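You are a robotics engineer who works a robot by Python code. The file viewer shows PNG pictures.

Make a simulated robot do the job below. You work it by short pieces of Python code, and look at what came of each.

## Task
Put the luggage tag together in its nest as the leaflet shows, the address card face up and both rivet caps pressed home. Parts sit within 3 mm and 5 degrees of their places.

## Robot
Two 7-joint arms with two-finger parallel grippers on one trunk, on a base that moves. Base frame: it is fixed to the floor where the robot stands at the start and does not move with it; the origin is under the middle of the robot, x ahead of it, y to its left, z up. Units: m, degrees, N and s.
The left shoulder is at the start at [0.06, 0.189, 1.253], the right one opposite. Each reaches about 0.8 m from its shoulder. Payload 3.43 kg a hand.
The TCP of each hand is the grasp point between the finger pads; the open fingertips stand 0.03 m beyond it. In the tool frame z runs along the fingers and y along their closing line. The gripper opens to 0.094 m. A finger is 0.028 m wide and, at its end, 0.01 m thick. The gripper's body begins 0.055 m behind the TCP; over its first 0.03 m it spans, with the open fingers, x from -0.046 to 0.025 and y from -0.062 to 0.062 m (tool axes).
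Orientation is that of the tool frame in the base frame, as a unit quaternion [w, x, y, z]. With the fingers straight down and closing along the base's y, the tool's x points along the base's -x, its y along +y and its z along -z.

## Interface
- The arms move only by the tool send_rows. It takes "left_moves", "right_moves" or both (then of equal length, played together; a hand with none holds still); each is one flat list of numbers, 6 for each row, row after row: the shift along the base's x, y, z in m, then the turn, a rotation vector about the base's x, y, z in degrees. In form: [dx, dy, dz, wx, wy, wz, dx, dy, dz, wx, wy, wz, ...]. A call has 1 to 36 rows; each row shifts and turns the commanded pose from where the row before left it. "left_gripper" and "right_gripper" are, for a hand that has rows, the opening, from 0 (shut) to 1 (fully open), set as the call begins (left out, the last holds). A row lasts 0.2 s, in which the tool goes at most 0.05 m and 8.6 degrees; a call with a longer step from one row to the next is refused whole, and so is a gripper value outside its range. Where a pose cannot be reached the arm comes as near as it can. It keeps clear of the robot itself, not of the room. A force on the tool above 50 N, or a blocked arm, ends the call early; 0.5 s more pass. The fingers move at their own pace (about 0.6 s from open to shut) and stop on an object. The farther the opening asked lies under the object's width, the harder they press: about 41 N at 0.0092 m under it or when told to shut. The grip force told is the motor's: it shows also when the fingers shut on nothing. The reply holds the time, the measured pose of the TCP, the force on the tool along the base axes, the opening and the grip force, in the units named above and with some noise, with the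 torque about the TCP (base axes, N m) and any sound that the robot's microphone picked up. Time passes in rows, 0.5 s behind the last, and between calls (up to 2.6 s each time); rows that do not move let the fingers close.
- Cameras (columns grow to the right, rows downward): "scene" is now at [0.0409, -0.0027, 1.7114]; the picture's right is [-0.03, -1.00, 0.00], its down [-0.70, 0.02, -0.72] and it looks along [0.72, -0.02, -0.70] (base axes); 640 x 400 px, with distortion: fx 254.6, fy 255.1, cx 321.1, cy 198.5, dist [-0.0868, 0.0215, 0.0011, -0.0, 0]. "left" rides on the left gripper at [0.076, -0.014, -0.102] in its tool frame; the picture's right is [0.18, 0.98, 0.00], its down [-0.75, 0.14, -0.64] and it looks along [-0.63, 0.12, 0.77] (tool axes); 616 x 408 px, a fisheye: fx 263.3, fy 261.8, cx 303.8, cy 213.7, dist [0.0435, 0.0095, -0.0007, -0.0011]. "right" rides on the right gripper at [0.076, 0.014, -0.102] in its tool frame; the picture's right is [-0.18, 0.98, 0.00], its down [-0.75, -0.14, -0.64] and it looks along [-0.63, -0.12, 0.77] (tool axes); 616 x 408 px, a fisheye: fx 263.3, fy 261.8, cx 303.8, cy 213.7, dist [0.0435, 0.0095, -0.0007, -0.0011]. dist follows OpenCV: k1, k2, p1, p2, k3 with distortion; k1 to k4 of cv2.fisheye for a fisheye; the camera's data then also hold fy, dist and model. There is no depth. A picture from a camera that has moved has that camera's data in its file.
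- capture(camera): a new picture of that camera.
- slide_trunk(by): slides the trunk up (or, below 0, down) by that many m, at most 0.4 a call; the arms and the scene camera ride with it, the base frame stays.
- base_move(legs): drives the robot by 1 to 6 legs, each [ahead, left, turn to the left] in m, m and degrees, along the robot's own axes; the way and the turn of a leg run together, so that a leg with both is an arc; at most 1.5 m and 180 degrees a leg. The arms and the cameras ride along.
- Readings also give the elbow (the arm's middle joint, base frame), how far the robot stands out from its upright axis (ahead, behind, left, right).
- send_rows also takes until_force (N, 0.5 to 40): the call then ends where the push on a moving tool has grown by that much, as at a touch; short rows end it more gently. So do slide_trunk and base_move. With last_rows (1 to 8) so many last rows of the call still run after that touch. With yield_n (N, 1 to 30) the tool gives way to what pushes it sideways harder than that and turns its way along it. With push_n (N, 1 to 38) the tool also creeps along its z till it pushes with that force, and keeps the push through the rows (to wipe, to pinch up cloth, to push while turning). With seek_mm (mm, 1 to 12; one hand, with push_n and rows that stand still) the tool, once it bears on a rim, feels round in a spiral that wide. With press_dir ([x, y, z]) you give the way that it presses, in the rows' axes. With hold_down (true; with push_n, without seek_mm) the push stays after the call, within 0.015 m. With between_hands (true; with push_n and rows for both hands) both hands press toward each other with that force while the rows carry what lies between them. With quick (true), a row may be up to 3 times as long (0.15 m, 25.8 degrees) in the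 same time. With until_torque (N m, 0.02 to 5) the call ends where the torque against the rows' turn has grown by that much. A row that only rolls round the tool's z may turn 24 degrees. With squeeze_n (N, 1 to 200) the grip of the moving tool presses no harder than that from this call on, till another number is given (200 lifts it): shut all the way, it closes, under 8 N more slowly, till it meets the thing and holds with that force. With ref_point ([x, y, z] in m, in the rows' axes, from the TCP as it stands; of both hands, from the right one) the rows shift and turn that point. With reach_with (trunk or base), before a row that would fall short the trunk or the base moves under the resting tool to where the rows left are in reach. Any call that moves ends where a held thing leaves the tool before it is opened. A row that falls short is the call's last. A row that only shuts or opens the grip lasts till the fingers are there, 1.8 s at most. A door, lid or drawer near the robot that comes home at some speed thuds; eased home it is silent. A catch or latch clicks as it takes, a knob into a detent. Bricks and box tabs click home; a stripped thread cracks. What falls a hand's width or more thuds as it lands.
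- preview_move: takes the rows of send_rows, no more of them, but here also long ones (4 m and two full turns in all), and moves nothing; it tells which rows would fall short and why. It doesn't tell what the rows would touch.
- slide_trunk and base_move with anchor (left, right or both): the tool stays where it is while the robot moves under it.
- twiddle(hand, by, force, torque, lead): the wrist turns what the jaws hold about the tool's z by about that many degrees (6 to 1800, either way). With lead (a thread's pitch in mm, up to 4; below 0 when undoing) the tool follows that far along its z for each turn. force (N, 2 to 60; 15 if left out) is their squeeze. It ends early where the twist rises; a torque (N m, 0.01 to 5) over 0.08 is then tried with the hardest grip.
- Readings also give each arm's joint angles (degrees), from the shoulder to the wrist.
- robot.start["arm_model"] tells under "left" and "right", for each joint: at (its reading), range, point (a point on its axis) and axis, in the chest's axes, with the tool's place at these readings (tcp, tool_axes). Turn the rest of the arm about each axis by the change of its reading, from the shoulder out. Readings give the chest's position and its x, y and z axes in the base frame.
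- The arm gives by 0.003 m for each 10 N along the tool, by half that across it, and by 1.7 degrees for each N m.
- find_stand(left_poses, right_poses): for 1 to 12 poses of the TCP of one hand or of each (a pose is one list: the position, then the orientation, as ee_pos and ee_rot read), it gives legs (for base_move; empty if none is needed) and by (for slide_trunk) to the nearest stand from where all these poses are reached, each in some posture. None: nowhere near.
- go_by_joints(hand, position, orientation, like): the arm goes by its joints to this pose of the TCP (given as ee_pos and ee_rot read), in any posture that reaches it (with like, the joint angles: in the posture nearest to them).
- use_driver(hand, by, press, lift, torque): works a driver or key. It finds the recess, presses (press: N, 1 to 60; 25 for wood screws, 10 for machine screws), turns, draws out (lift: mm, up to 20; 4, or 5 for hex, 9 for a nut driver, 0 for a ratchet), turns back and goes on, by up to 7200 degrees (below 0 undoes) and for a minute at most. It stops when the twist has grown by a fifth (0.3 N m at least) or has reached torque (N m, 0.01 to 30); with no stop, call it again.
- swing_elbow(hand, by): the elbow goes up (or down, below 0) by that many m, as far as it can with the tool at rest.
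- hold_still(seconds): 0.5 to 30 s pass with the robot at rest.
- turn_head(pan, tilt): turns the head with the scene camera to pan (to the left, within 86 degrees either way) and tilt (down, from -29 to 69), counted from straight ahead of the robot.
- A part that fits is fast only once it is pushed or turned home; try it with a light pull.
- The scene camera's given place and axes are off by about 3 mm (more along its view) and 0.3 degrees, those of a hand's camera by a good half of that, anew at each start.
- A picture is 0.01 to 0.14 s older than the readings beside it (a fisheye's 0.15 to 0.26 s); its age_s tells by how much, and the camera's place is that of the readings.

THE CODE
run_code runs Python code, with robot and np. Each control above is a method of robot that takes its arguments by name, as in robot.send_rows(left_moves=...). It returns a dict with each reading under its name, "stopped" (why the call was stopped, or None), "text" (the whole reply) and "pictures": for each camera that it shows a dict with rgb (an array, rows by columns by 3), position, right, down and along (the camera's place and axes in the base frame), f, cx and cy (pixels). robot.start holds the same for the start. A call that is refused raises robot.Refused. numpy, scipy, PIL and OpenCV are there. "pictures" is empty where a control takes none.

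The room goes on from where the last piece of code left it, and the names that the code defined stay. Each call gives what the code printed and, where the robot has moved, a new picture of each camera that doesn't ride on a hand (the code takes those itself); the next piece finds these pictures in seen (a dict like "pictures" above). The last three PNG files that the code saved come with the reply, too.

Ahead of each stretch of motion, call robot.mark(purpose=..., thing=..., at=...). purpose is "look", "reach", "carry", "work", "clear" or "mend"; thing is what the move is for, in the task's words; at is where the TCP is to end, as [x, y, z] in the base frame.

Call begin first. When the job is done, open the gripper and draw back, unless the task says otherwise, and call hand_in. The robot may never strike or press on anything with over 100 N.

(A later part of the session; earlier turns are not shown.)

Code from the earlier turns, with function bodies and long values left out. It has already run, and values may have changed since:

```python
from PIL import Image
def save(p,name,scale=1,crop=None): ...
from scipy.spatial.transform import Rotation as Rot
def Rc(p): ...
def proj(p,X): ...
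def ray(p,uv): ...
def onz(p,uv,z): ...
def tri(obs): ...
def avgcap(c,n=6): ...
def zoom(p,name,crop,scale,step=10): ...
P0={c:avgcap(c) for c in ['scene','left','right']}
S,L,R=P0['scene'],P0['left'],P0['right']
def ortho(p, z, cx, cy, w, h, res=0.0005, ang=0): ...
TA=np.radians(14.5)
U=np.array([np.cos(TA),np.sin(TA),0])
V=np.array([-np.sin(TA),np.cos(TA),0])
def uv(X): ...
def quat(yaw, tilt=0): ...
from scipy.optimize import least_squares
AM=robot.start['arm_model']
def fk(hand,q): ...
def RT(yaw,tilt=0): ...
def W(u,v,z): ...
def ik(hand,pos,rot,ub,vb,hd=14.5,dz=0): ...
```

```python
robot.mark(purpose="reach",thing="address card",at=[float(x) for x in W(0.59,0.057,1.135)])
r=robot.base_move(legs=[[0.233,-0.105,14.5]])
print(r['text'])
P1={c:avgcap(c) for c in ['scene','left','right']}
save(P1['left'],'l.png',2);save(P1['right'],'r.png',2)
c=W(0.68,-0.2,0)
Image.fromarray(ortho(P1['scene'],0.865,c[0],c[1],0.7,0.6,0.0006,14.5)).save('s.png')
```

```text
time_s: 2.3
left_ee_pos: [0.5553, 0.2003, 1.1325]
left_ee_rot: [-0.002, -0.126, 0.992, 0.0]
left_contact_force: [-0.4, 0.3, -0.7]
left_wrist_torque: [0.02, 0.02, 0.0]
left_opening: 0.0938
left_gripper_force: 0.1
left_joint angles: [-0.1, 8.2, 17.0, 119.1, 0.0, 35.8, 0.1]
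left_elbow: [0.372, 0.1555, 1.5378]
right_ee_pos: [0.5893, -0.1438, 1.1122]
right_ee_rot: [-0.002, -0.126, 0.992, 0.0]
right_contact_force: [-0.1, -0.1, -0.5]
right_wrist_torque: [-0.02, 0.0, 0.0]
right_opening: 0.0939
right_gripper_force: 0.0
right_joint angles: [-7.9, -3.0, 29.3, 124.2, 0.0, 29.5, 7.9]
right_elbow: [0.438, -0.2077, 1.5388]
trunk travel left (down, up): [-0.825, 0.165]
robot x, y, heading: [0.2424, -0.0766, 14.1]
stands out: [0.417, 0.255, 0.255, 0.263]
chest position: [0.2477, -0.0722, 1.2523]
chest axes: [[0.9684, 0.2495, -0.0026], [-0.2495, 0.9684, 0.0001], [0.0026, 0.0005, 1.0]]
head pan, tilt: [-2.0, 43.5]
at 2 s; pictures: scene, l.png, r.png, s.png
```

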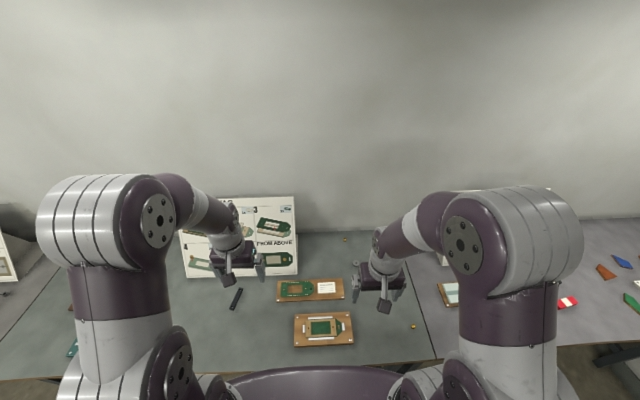

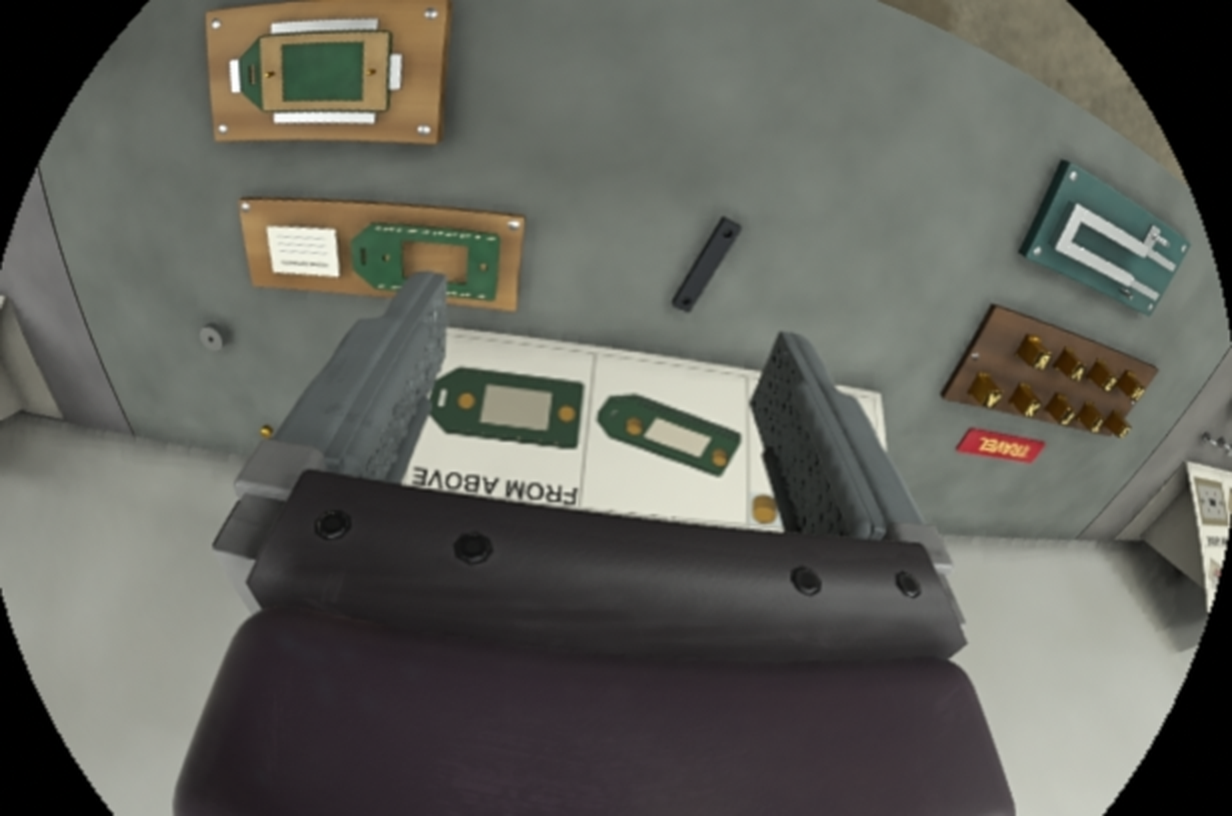

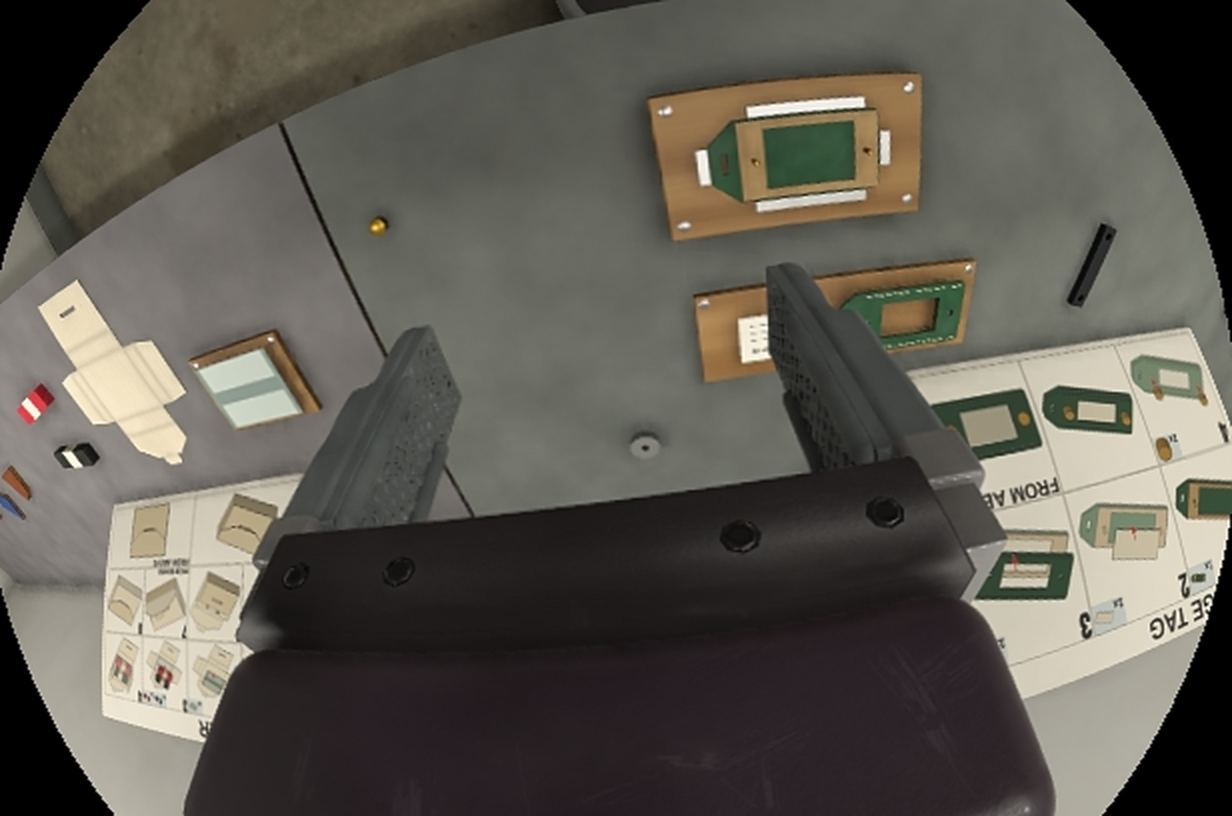

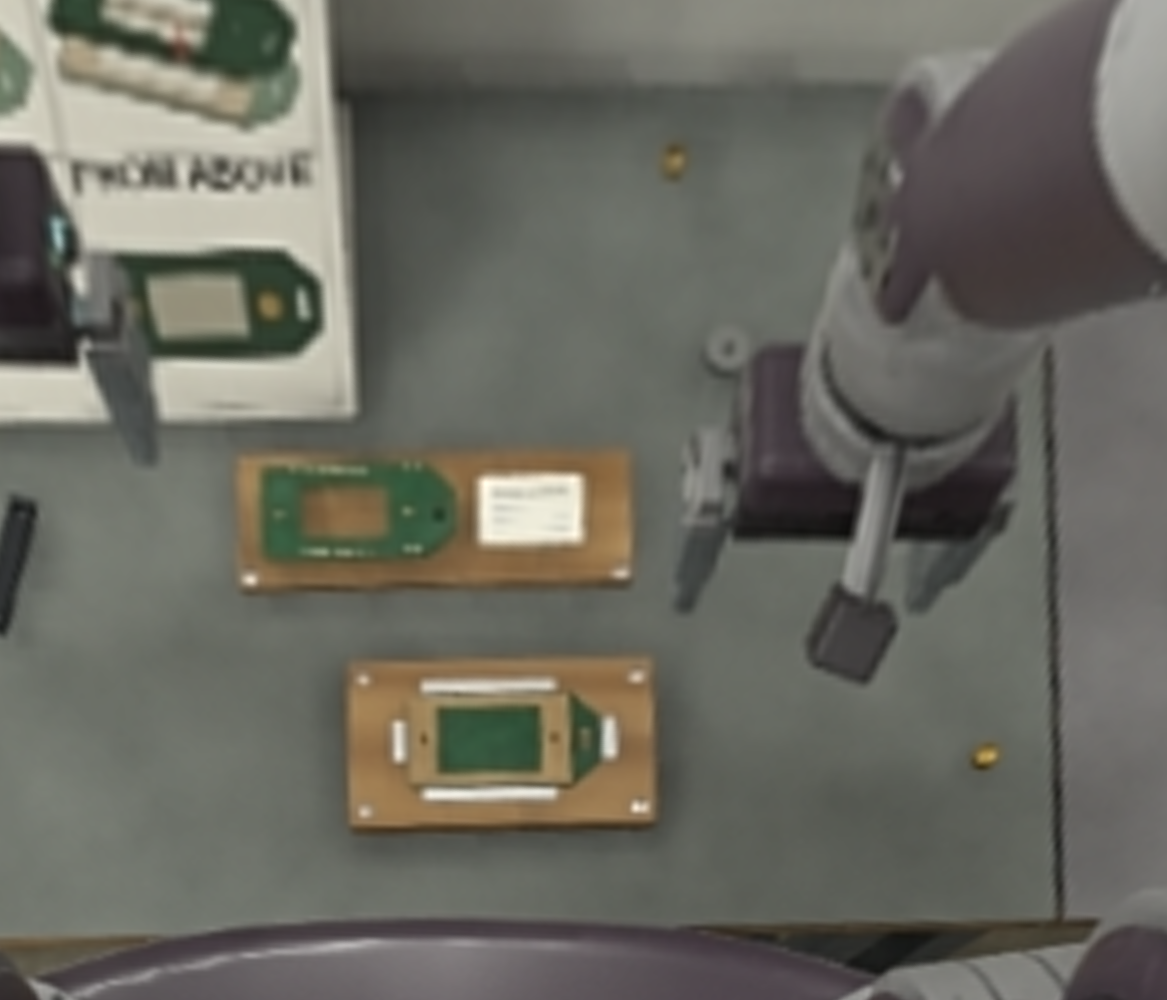

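```python
S,L,R=P1['scene'],P1['left'],P1['right']
zoom(L,'l.png',(95,0,275,165),7)
zoom(R,'r.png',(315,30,495,195),7)
zoom(S,'s.png',(270,272,360,352),13)
```

```text
at 2 s; pictures: l.png, r.png, s.png
```

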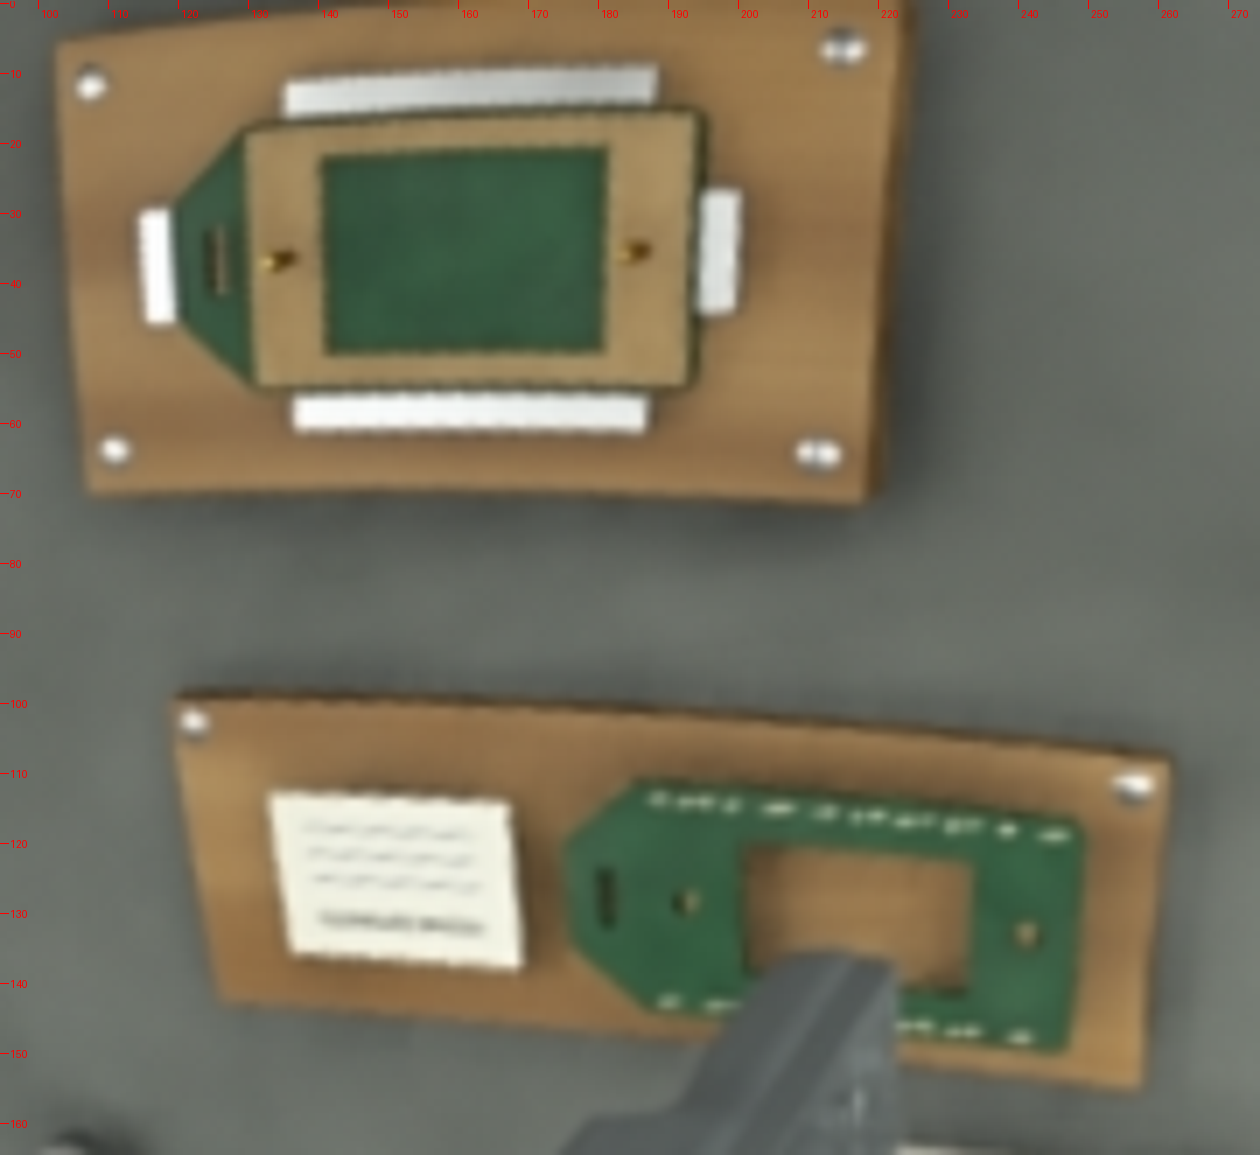

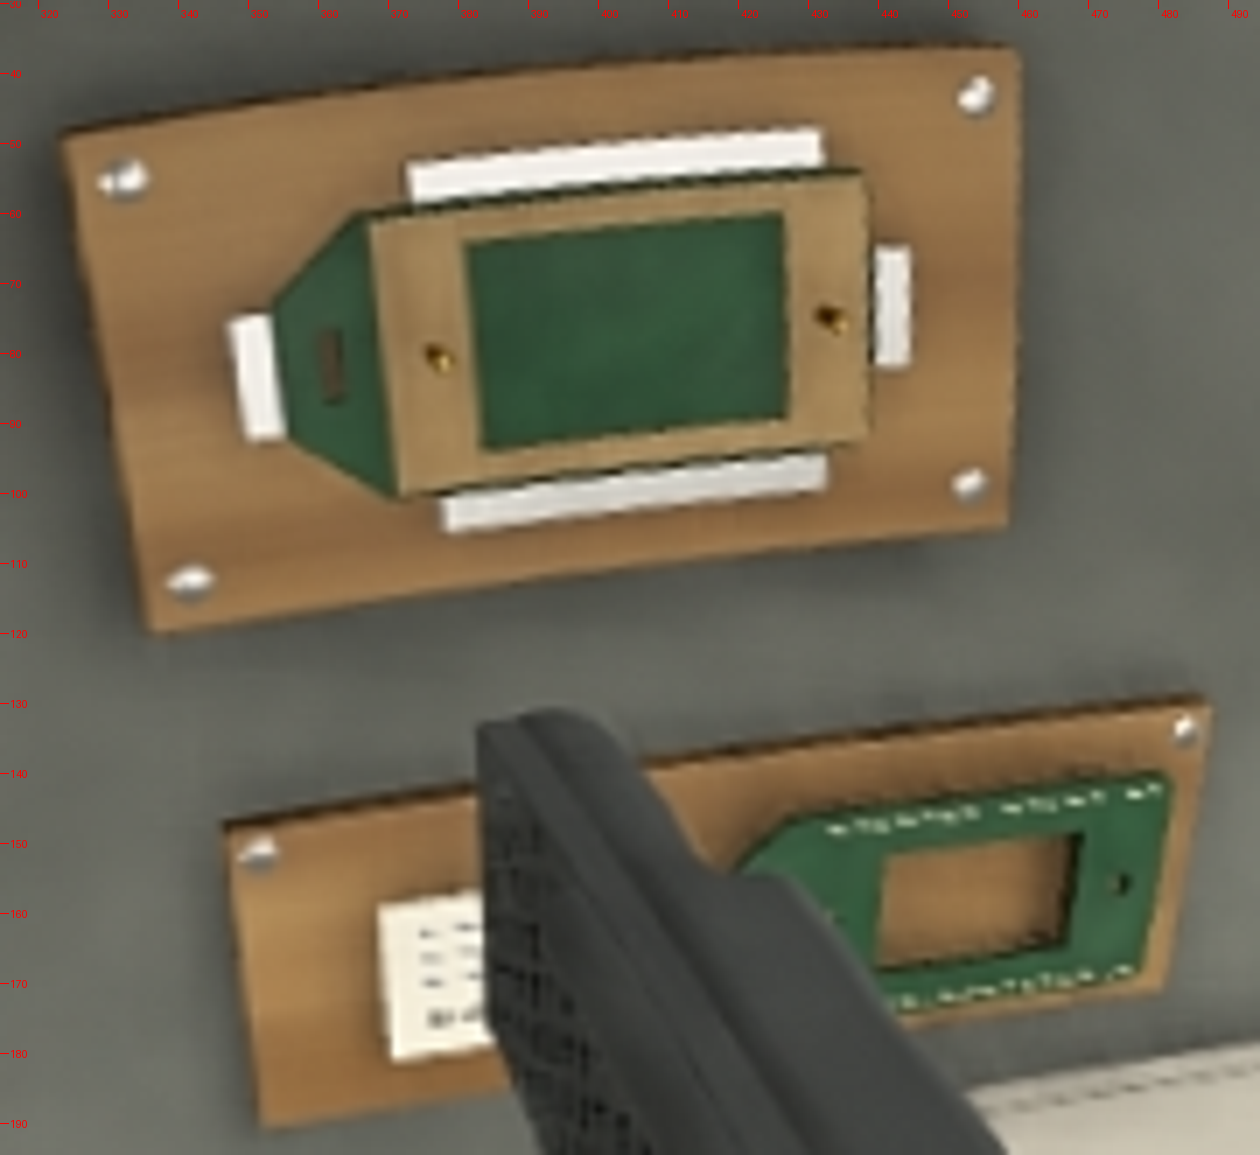

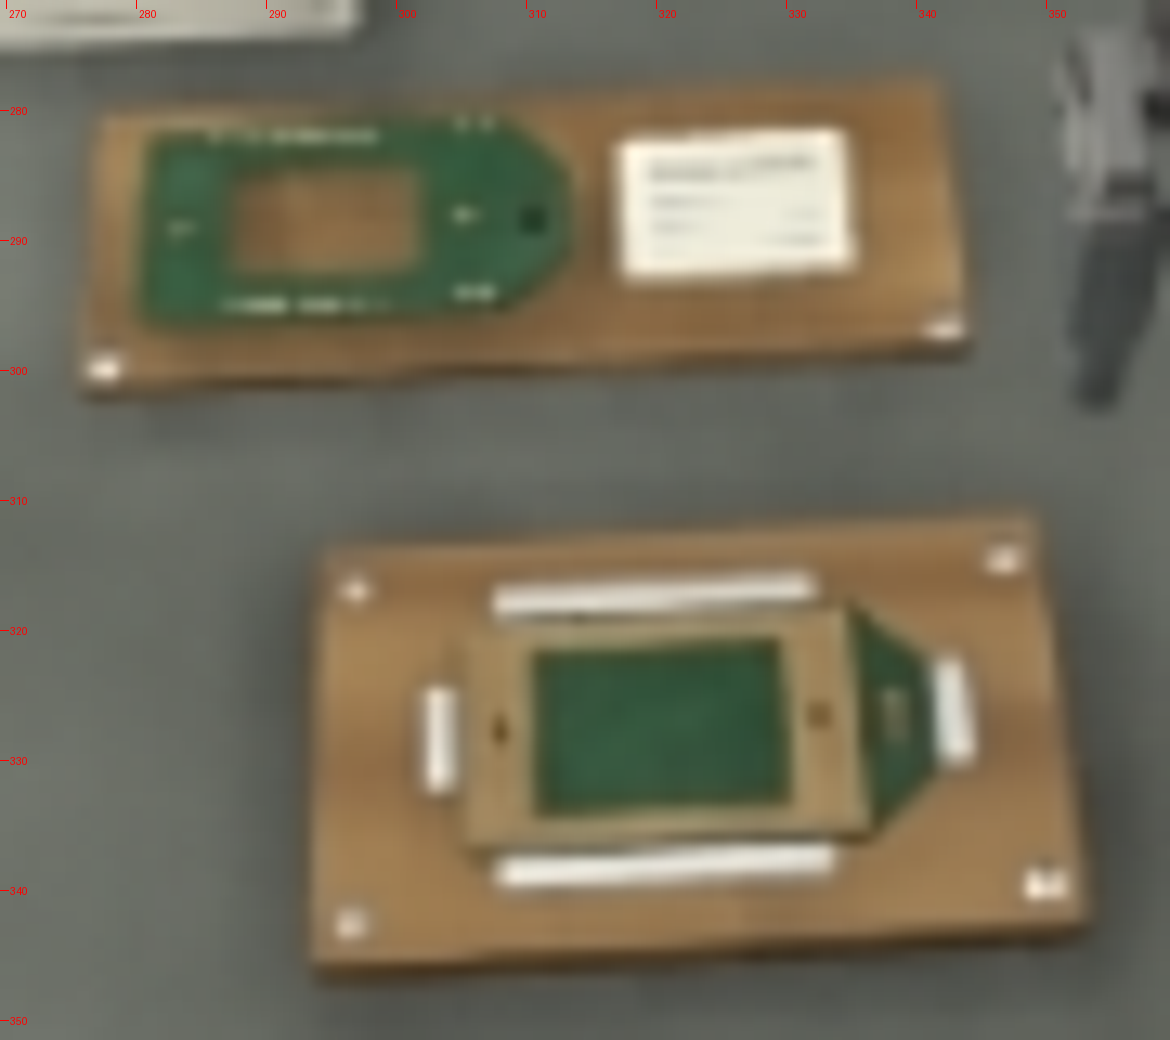

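```python
def zc(crop,s): return lambda x,y:(crop[0]+x/s-.5,crop[1]+y/s-.5)
l=zc((95,0),7); rr=zc((315,30),7); s=zc((270,272),13)
F1={'scrNR':(l(91,84),rr(124,180),s(1046,885)),'scrNL':(l(843,49),rr(977,96),s(351,924)),'scrFR':(l(114,450),rr(190,584),s(1004,560)),'scrFL':(l(819,454),rr(970,486),s(355,591)),
'pkNR':(l(320,157),rr(464,241),s(793,805)),'pkNL':(l(609,146),rr(785,212),s(534,817)),'pkFR':(l(326,354),rr(482,452),s(782,638)),'pkFL':(l(605,353),rr(790,417),s(531,650)),
'bscrR':(l(194,723),rr(259,855),s(943,329)),'bscrL':(l(1132,787),rr(1186,731),s(104,370)),
'cardNR':(l(268,792),rr(377,904),s(856,268)),'cardFR':(l(291,954),rr(392,1062),s(846,128)),
'holeL':(l(1026,935),rr(1119,884),s(181,229)),'covNL':(l(1086,820),rr(1172,775),s(137,328)),
'nestFR':(l(86,494),rr(150,635),s(1037,510)),'nestFL':(l(864,505),rr(1008,526),s(320,549)),
'brdFR':(l(220,1001),rr(262,1130),s(940,77)),'brdFL':(l(1140,1089),rr(1163,992),s(98,116)),
'postR':(l(270,263),rr(443,362),s(820,714)),'postL':(l(627,254),rr(840,324),s(500,730))}
for k,(a,b,c) in F1.items():
    X,e=tri([(L,a),(R,b)]); X3,e3=tri([(L,a),(R,b),(S,c)])
    print(k,uv(X),e,uv(X3),e3)
for q in [l(268,792),l(291,954),l(510,803),l(524,970)]: print(uv(onz(L,q,0.868)))
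print(uv(onz(L,(133,215.5),0.855)),uv(onz(R,(189,112.5),0.855)))
```

```text
scrNR [ 0.4993 -0.2431  0.8633] [array([ 0.1, -0.6]), array([0. , 0.7])] [ 0.4984 -0.2395  0.8643] [array([ 1.7, -1.4]), array([ 2.9, -0.4]), array([ 1.7, -0.8])]
scrNL [ 0.4958 -0.0775  0.8631] [array([ 0.3, -1.1]), array([-0.1,  1.1])] [ 0.4953 -0.074   0.862 ] [array([ 3.1, -1.3]), array([1.8, 0.6]), array([ 1.8, -0.5])]
scrFR [ 0.5789 -0.2415  0.8635] [array([ 0.1, -0.3]), array([-0. ,  0.4])] [ 0.5772 -0.2375  0.865 ] [array([ 1.5, -1.3]), array([ 2.9, -0.9]), array([ 1.7, -0.9])]
scrFL [ 0.5755 -0.0759  0.8628] [array([ 0.2, -0.7]), array([-0.1,  0.7])] [ 0.575  -0.0726  0.862 ] [array([ 2.7, -1. ]), array([1.7, 0.1]), array([ 1.7, -0.5])]
pkNR [ 0.5176 -0.1835  0.868 ] [array([ 0.1, -0.7]), array([-0. ,  0.8])] [ 0.517  -0.1801  0.8686] [array([ 2.1, -1.2]), array([2.7, 0.2]), array([ 1.8, -0.5])]
pkNL [ 0.5163 -0.1206  0.868 ] [array([ 0.2, -0.7]), array([-0.1,  0.7])] [ 0.516  -0.1174  0.868 ] [array([ 2.4, -0.9]), array([2.1, 0.4]), array([ 1.7, -0.3])]
pkFR [ 0.5583 -0.1828  0.8677] [array([ 0.1, -0.4]), array([-0. ,  0.5])] [ 0.5575 -0.1795  0.8683] [array([ 1.9, -1. ]), array([ 2.5, -0.3]), array([ 1.6, -0.6])]
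pkFL [ 0.557  -0.1197  0.868 ] [array([ 0.2, -0.7]), array([-0.1,  0.7])] [ 0.5565 -0.1167  0.8678] [array([ 2.2, -1. ]), array([1.9, 0.2]), array([ 1.5, -0.5])]
bscrR [ 0.6452 -0.2329  0.8552] [array([ 0.1, -0.2]), array([-0. ,  0.3])] [ 0.6429 -0.2286  0.8574] [array([ 1.3, -1.1]), array([ 2.9, -0.9]), array([ 1.7, -0.9])]
bscrL [ 0.6405 -0.0068  0.8553] [array([ 0.2, -0.7]), array([-0.1,  0.7])] [ 0.6401 -0.0032  0.8534] [array([ 2.9, -1. ]), array([ 1.2, -0.2]), array([ 1.7, -0.7])]
cardNR [ 0.6581 -0.2089  0.8624] [array([ 0.2, -0.6]), array([-0. ,  0.7])] [ 0.6565 -0.2053  0.8642] [array([ 1.4, -1.1]), array([ 2.5, -0. ]), array([ 1.5, -0.5])]
cardFR [ 0.6989 -0.2076  0.8639] [array([ 0.1, -0.4]), array([-0. ,  0.5])] [ 0.6972 -0.2045  0.8655] [array([ 1.1, -0.9]), array([ 2. , -0.2]), array([ 1.2, -0.4])]
holeL [ 0.6744 -0.0254  0.8647] [array([ 0.1, -0.5]), array([-0. ,  0.5])] [ 0.6741 -0.0222  0.8637] [array([ 2.4, -0.7]), array([ 1.3, -0.1]), array([ 1.5, -0.5])]
covNL [ 0.6469 -0.0148  0.8635] [array([ 0.1, -0.4]), array([-0. ,  0.4])] [ 0.6467 -0.0117  0.8622] [array([ 2.4, -0.5]), array([ 1.1, -0.2]), array([ 1.4, -0.5])]
nestFR [ 0.5886 -0.2507  0.8631] [array([ 0.1, -0.4]), array([-0. ,  0.5])] [ 0.5875 -0.2467  0.8655] [array([ 1.1, -0.8]), array([ 2.9, -0.1]), array([ 1.6, -0.4])]
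nestFL [ 0.585  -0.066   0.8627] [array([ 0.2, -0.8]), array([-0.1,  0.8])] [ 0.5848 -0.063   0.8623] [array([ 2.4, -0.7]), array([1.6, 0.5]), array([ 1.5, -0.2])]
brdFR [ 0.7192 -0.2382  0.8543] [array([ 0. , -0.1]), array([0. , 0.2])] [ 0.7166 -0.2341  0.8571] [array([ 0.9, -0.6]), array([ 2.6, -0.5]), array([ 1.5, -0.5])]
brdFL [0.7137 0.0018 0.8549] [array([ 0.1, -0.3]), array([-0. ,  0.3])] [0.7138 0.005  0.8536] [array([ 2.2, -0.3]), array([ 1.1, -0.2]), array([ 1.4, -0.4])]
postR [ 0.5384 -0.191   0.8751] [array([ 0.1, -0.6]), array([-0. ,  0.7])] [ 0.5373 -0.1876  0.8752] [array([ 2.2, -1.5]), array([ 2.5, -0.5]), array([ 1.7, -0.9])]
postL [ 0.5369 -0.1127  0.8754] [array([ 0.1, -0.6]), array([-0. ,  0.6])] [ 0.536  -0.1095  0.8745] [array([ 2.7, -1.2]), array([ 1.8, -0.3]), array([ 1.7, -0.8])]
[ 0.657  -0.2057  0.868 ]
[ 0.6977 -0.2052  0.868 ]
[ 0.6557 -0.1432  0.868 ]
[ 0.6963 -0.1427  0.868 ]
[ 0.8945 -0.2621  0.855 ] [ 0.5329 -0.4556  0.855 ]
at 2 s; pictures: none, as the robot has not moved
```

```python
def state(n=1):
    return robot.capture(camera='scene')
def pose(hand,n=5):
    rs=[robot.capture(camera='scene') for i in range(n)]
    p=np.mean([r[hand+'_ee_pos'] for r in rs],0)
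    q=Rot.from_quat([np.roll(r[hand+'_ee_rot'],-1) for r in rs]).mean()
    return p,q
def mkrows(p0,r0,pts,r1,n=None,vmax=0.035,wmax=8.0):
    # bezier through control points, eased
    C=np.array([p0]+list(pts),float)
    t=np.linspace(0,1,400)[:,None]; from math import comb
    m=len(C)-1; B=sum(comb(m,i)*t**i*(1-t)**(m-i)*C[i] for i in range(m+1))
    sl=np.r_[0,np.cumsum(np.linalg.norm(np.diff(B,axis=0),axis=1))]
    w=np.degrees((r1*r0.inv()).as_rotvec()) if r1 is not None else np.zeros(3)
    if n is None: n=max(2,int(np.ceil(1.35*max(sl[-1]/vmax,np.linalg.norm(w)/wmax))))
    x=np.linspace(0,1,n+1); e=0.35*x+0.65*(3*x**2-2*x**3)
    Pp=np.stack([np.interp(e*sl[-1],sl,B[:,k]) for k in range(3)],1)
    return np.hstack([np.diff(Pp,axis=0),np.diff(e)[:,None]*w])
def show(r,hand):
    q=Rot.from_quat(np.roll(r[hand+'_ee_rot'],-1)); e=(q*RT(0).inv()).as_euler('ZYX',degrees=True)
    print(hand,'t',r['time_s'],'uvz',uv(np.array(r[hand+'_ee_pos'])),'ypr',np.round(e,2),'F',r[hand+'_contact_force'],'T',r[hand+'_wrist_torque'],'open',r[hand+'_opening'],'grip',r[hand+'_gripper_force'],'stopped',r['stopped'])
    known=('time_s','left_','right_','trunk','robot x','stands','chest','head pan')
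    for ln in r['text'].split('\n'):
        if not ln.startswith(known): print('   ',ln)
def send(hand,rows,grip=None,**kw):
    a={hand+'_moves':[float(x) for x in np.array(rows).ravel()]}
    if grip is not None: a[hand+'_gripper']=float(min(1,grip/0.094))
    r=robot.send_rows(**a,**kw); show(r,hand); return r
def prev(hand,rows): print(robot.preview_move(**{hand+'_moves':[float(x) for x in np.array(rows).ravel()]})['text'])
def mark(p,t,at): robot.mark(purpose=p,thing=t,at=[float(x) for x in at])
p0,r0=pose('left'); print(uv(p0))
tgt=W(0.678,-0.177,0.94); RL=RT(15.7-90)
rows=mkrows(p0,r0,[W(0.64,-0.15,1.10),tgt],RL); print(len(rows)); prev('left',rows)
mark('reach','address card',W(0.678,-0.177,0.890))
r=send('left',rows,grip=0.060); print(r['text'])
CL=tgt.copy()
L2=avgcap('left'); save(L2,'l.png',2)
R2=avgcap('right'); save(R2,'r.png',2)
```

```text
Traceback (most recent call last):
  File "code10", line 32, in <module>
    p0,r0=pose('left'); print(uv(p0))
          ~~~~^^^^^^^^
  File "code10", line 6, in pose
    p=np.mean([r[hand+'_ee_pos'] for r in rs],0)
               ~^^^^^^^^^^^^^^^^
KeyError: 'left_ee_pos'
at 2 s; pictures: none, as the robot has not moved
```

```python
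print(robot.capture(camera='left').keys())
LAST=r
def rpose(r,hand): return np.array(r[hand+'_ee_pos']),Rot.from_quat(np.roll(r[hand+'_ee_rot'],-1))
for h in ['left','right']:
    for rd,Pp in [(robot.start,P0),(LAST,P1)]:
        p,q=rpose(rd,h); print(h,q.inv().apply(Pp[h]['position']-p)); print(q.inv().as_matrix()@Rc(Pp[h]))
print([robot.capture(camera='left')['pictures']['left']['position'] for i in range(3)])
def pose(hand): return rpose(LAST,hand)
def send(hand,rows,grip=None,**kw):
    global LAST
    a={hand+'_moves':[float(x) for x in np.array(rows).ravel()]}
    if grip is not None: a[hand+'_gripper']=float(min(1,grip/0.094))
    r=robot.send_rows(**a,**kw); LAST=r; show(r,hand); return r
p0,r0=pose('left'); print(uv(p0))
tgt=W(0.678,-0.177,0.94); RL=RT(15.7-90)
rows=mkrows(p0,r0,[W(0.64,-0.15,1.10),tgt],RL); print(len(rows)); prev('left',rows)
```

```text
dict_keys(['stopped', 'text', 'taken', 'pictures'])
left [ 0.075  -0.0131 -0.1017]
[[ 0.184  -0.7533 -0.6314]
 [ 0.9829  0.1413  0.1178]
 [ 0.0005 -0.6422  0.7665]]
left [ 0.0761 -0.0145 -0.1017]
[[ 0.184  -0.7536 -0.6311]
 [ 0.9829  0.1424  0.1166]
 [ 0.0019 -0.6418  0.7669]]
right [ 0.0754  0.0146 -0.1013]
[[-0.1816 -0.7534 -0.632 ]
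 [ 0.9834 -0.1391 -0.1167]
 [ 0.     -0.6426  0.7661]]
right [ 0.0758  0.0156 -0.1029]
[[-0.1837 -0.7544 -0.6302]
 [ 0.983  -0.1402 -0.1187]
 [ 0.0013 -0.6412  0.7673]]
[array([0.4856, 0.1673, 1.2345]), array([0.4856, 0.1673, 1.2345]), array([0.4856, 0.1673, 1.2345])]
[0.5878 0.0549 1.1325]
15
every row is in reach
at 2 s; pictures: scene
```

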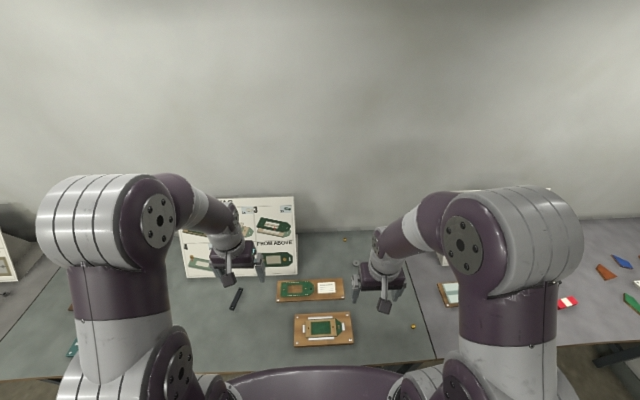

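```python
mark('reach','address card',W(0.678,-0.177,0.890))
r=send('left',rows,grip=0.060); print(r['text'])
CL=tgt.copy()
L2=avgcap('left'); save(L2,'l.png',2)
R2=avgcap('right'); save(R2,'r.png',2)
LOG={'left':[(robot.start,P0['left']),(r,L2)],'right':[(robot.start,P0['right']),(r,R2)]}
```

```text
left t 6.2 uvz [ 0.675  -0.1782  0.9428] ypr [-74.47  -0.21  -0.27] F [-0.5, 0.3, 0.7] T [0.0, 0.02, -0.01] open 0.06 grip 0.0 stopped None
    left joints allow a turn about the tool's z of: [110.0, -230.0]
time_s: 6.2
left_ee_pos: [0.6981, -0.0035, 0.9428]
left_ee_rot: [0.0, 0.605, 0.796, -0.003]
left_contact_force: [-0.5, 0.3, 0.7]
left_wrist_torque: [0.0, 0.02, -0.01]
left_opening: 0.06
left_gripper_force: 0.0
left_joint angles: [-30.3, 54.7, 16.9, 77.2, 0.4, 31.2, -58.9]
left_elbow: [0.5342, 0.0476, 1.3605]
right_ee_pos: [0.5866, -0.1431, 1.1139]
right_ee_rot: [-0.001, -0.127, 0.992, 0.0]
right_contact_force: [0.1, -1.0, -0.7]
right_wrist_torque: [0.01, 0.03, -0.02]
right_opening: 0.0939
right_gripper_force: 0.1
right_joint angles: [-8.0, -3.1, 29.3, 124.4, 0.0, 29.5, 7.9]
right_elbow: [0.4349, -0.2096, 1.5374]
left joints allow a turn about the tool's z of: [110.0, -230.0]
trunk travel left (down, up): [-0.825, 0.165]
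robot x, y, heading: [0.2423, -0.0766, 14.1]
stands out: [0.514, 0.255, 0.278, 0.264]
chest position: [0.2454, -0.0755, 1.252]
chest axes: [[0.9684, 0.2495, -0.0015], [-0.2495, 0.9684, 0.0007], [0.0016, -0.0003, 1.0]]
head pan, tilt: [-2.0, 43.5]
at 6 s; pictures: scene, l.png, r.png
```

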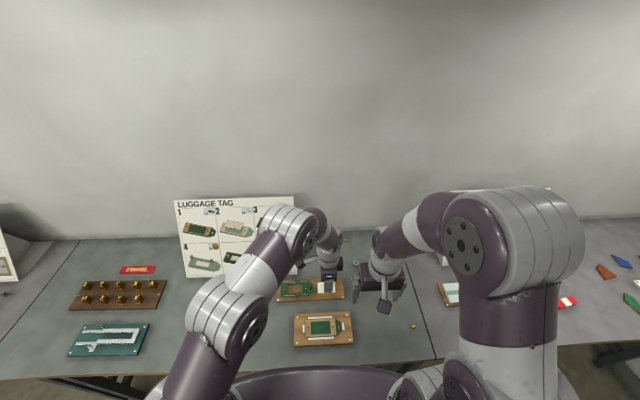

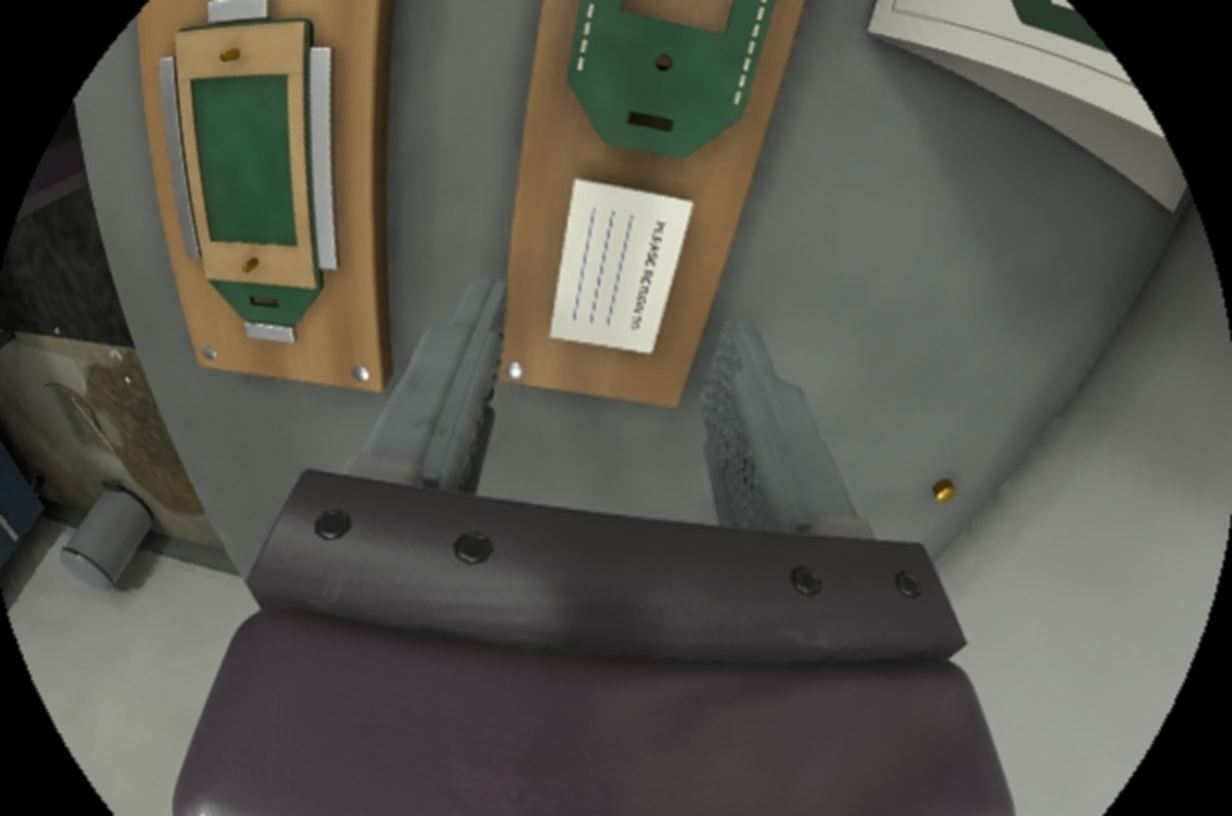

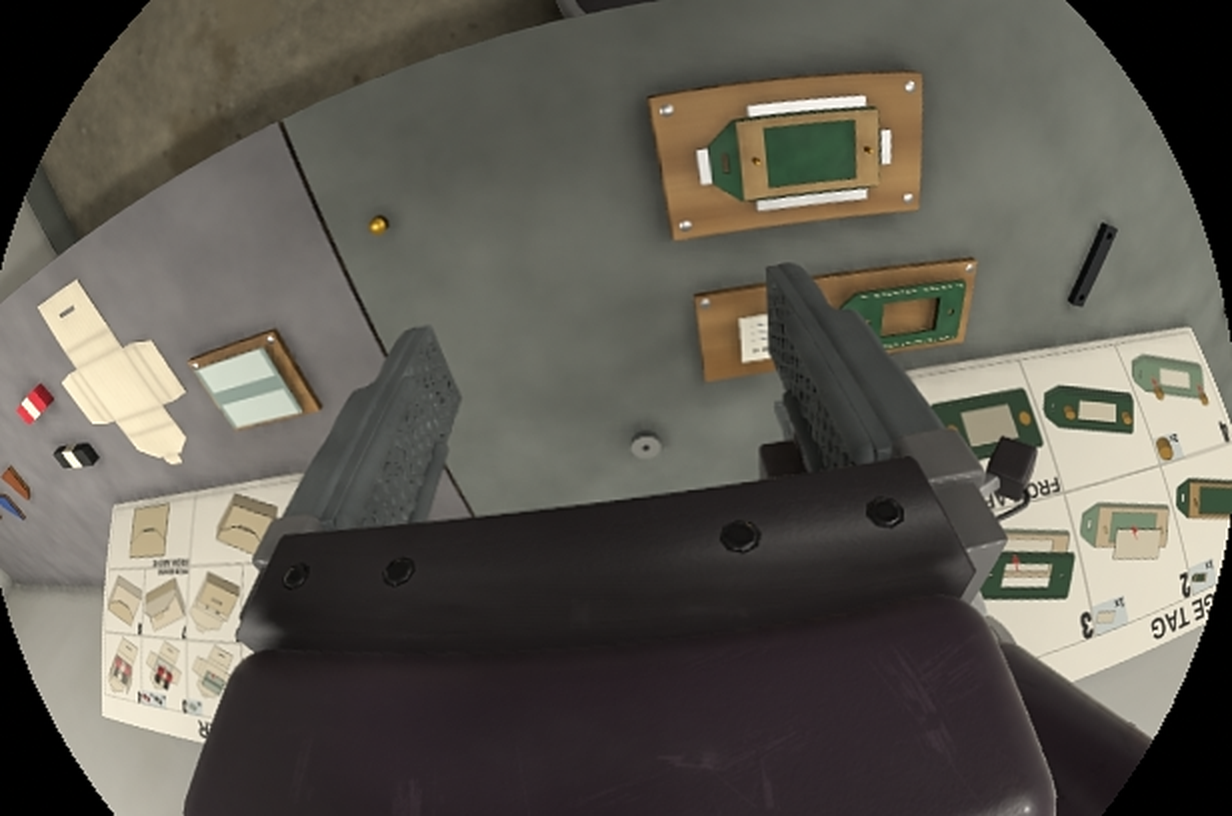

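```python
print(P1['right']['position'],R2['position'],P1['right']['along'],R2['along'])
print(P1['scene']['position'],seen['scene']['position'],P1['scene']['along'],seen['scene']['along'])
for h in ['left','right']:
    for rd,pp in LOG[h]:
        p,q=rpose(rd,h); print(h,q.inv().apply(pp['position']-p))
zoom(L2,'l.png',(225,0,405,210),6)
zoom(L2,'l2.png',(60,0,210,205),6)
S2=avgcap('scene'); zoom(S2,'s.png',(170,190,305,285),9)
```

```text
[ 0.5124 -0.1476  1.2154] [ 0.5092 -0.1488  1.2167] [ 0.6368  0.0422 -0.7699] [ 0.6402  0.043  -0.767 ]
[ 0.2706 -0.07    1.7101] [ 0.2688 -0.0714  1.7102] [ 0.7063  0.1566 -0.6904] [ 0.707   0.1571 -0.6895]
left [ 0.075  -0.0131 -0.1017]
left [ 0.077  -0.0128 -0.101 ]
right [ 0.0754  0.0146 -0.1013]
right [ 0.0765  0.014  -0.1026]
at 6 s; pictures: l.png, l2.png, s.png
```

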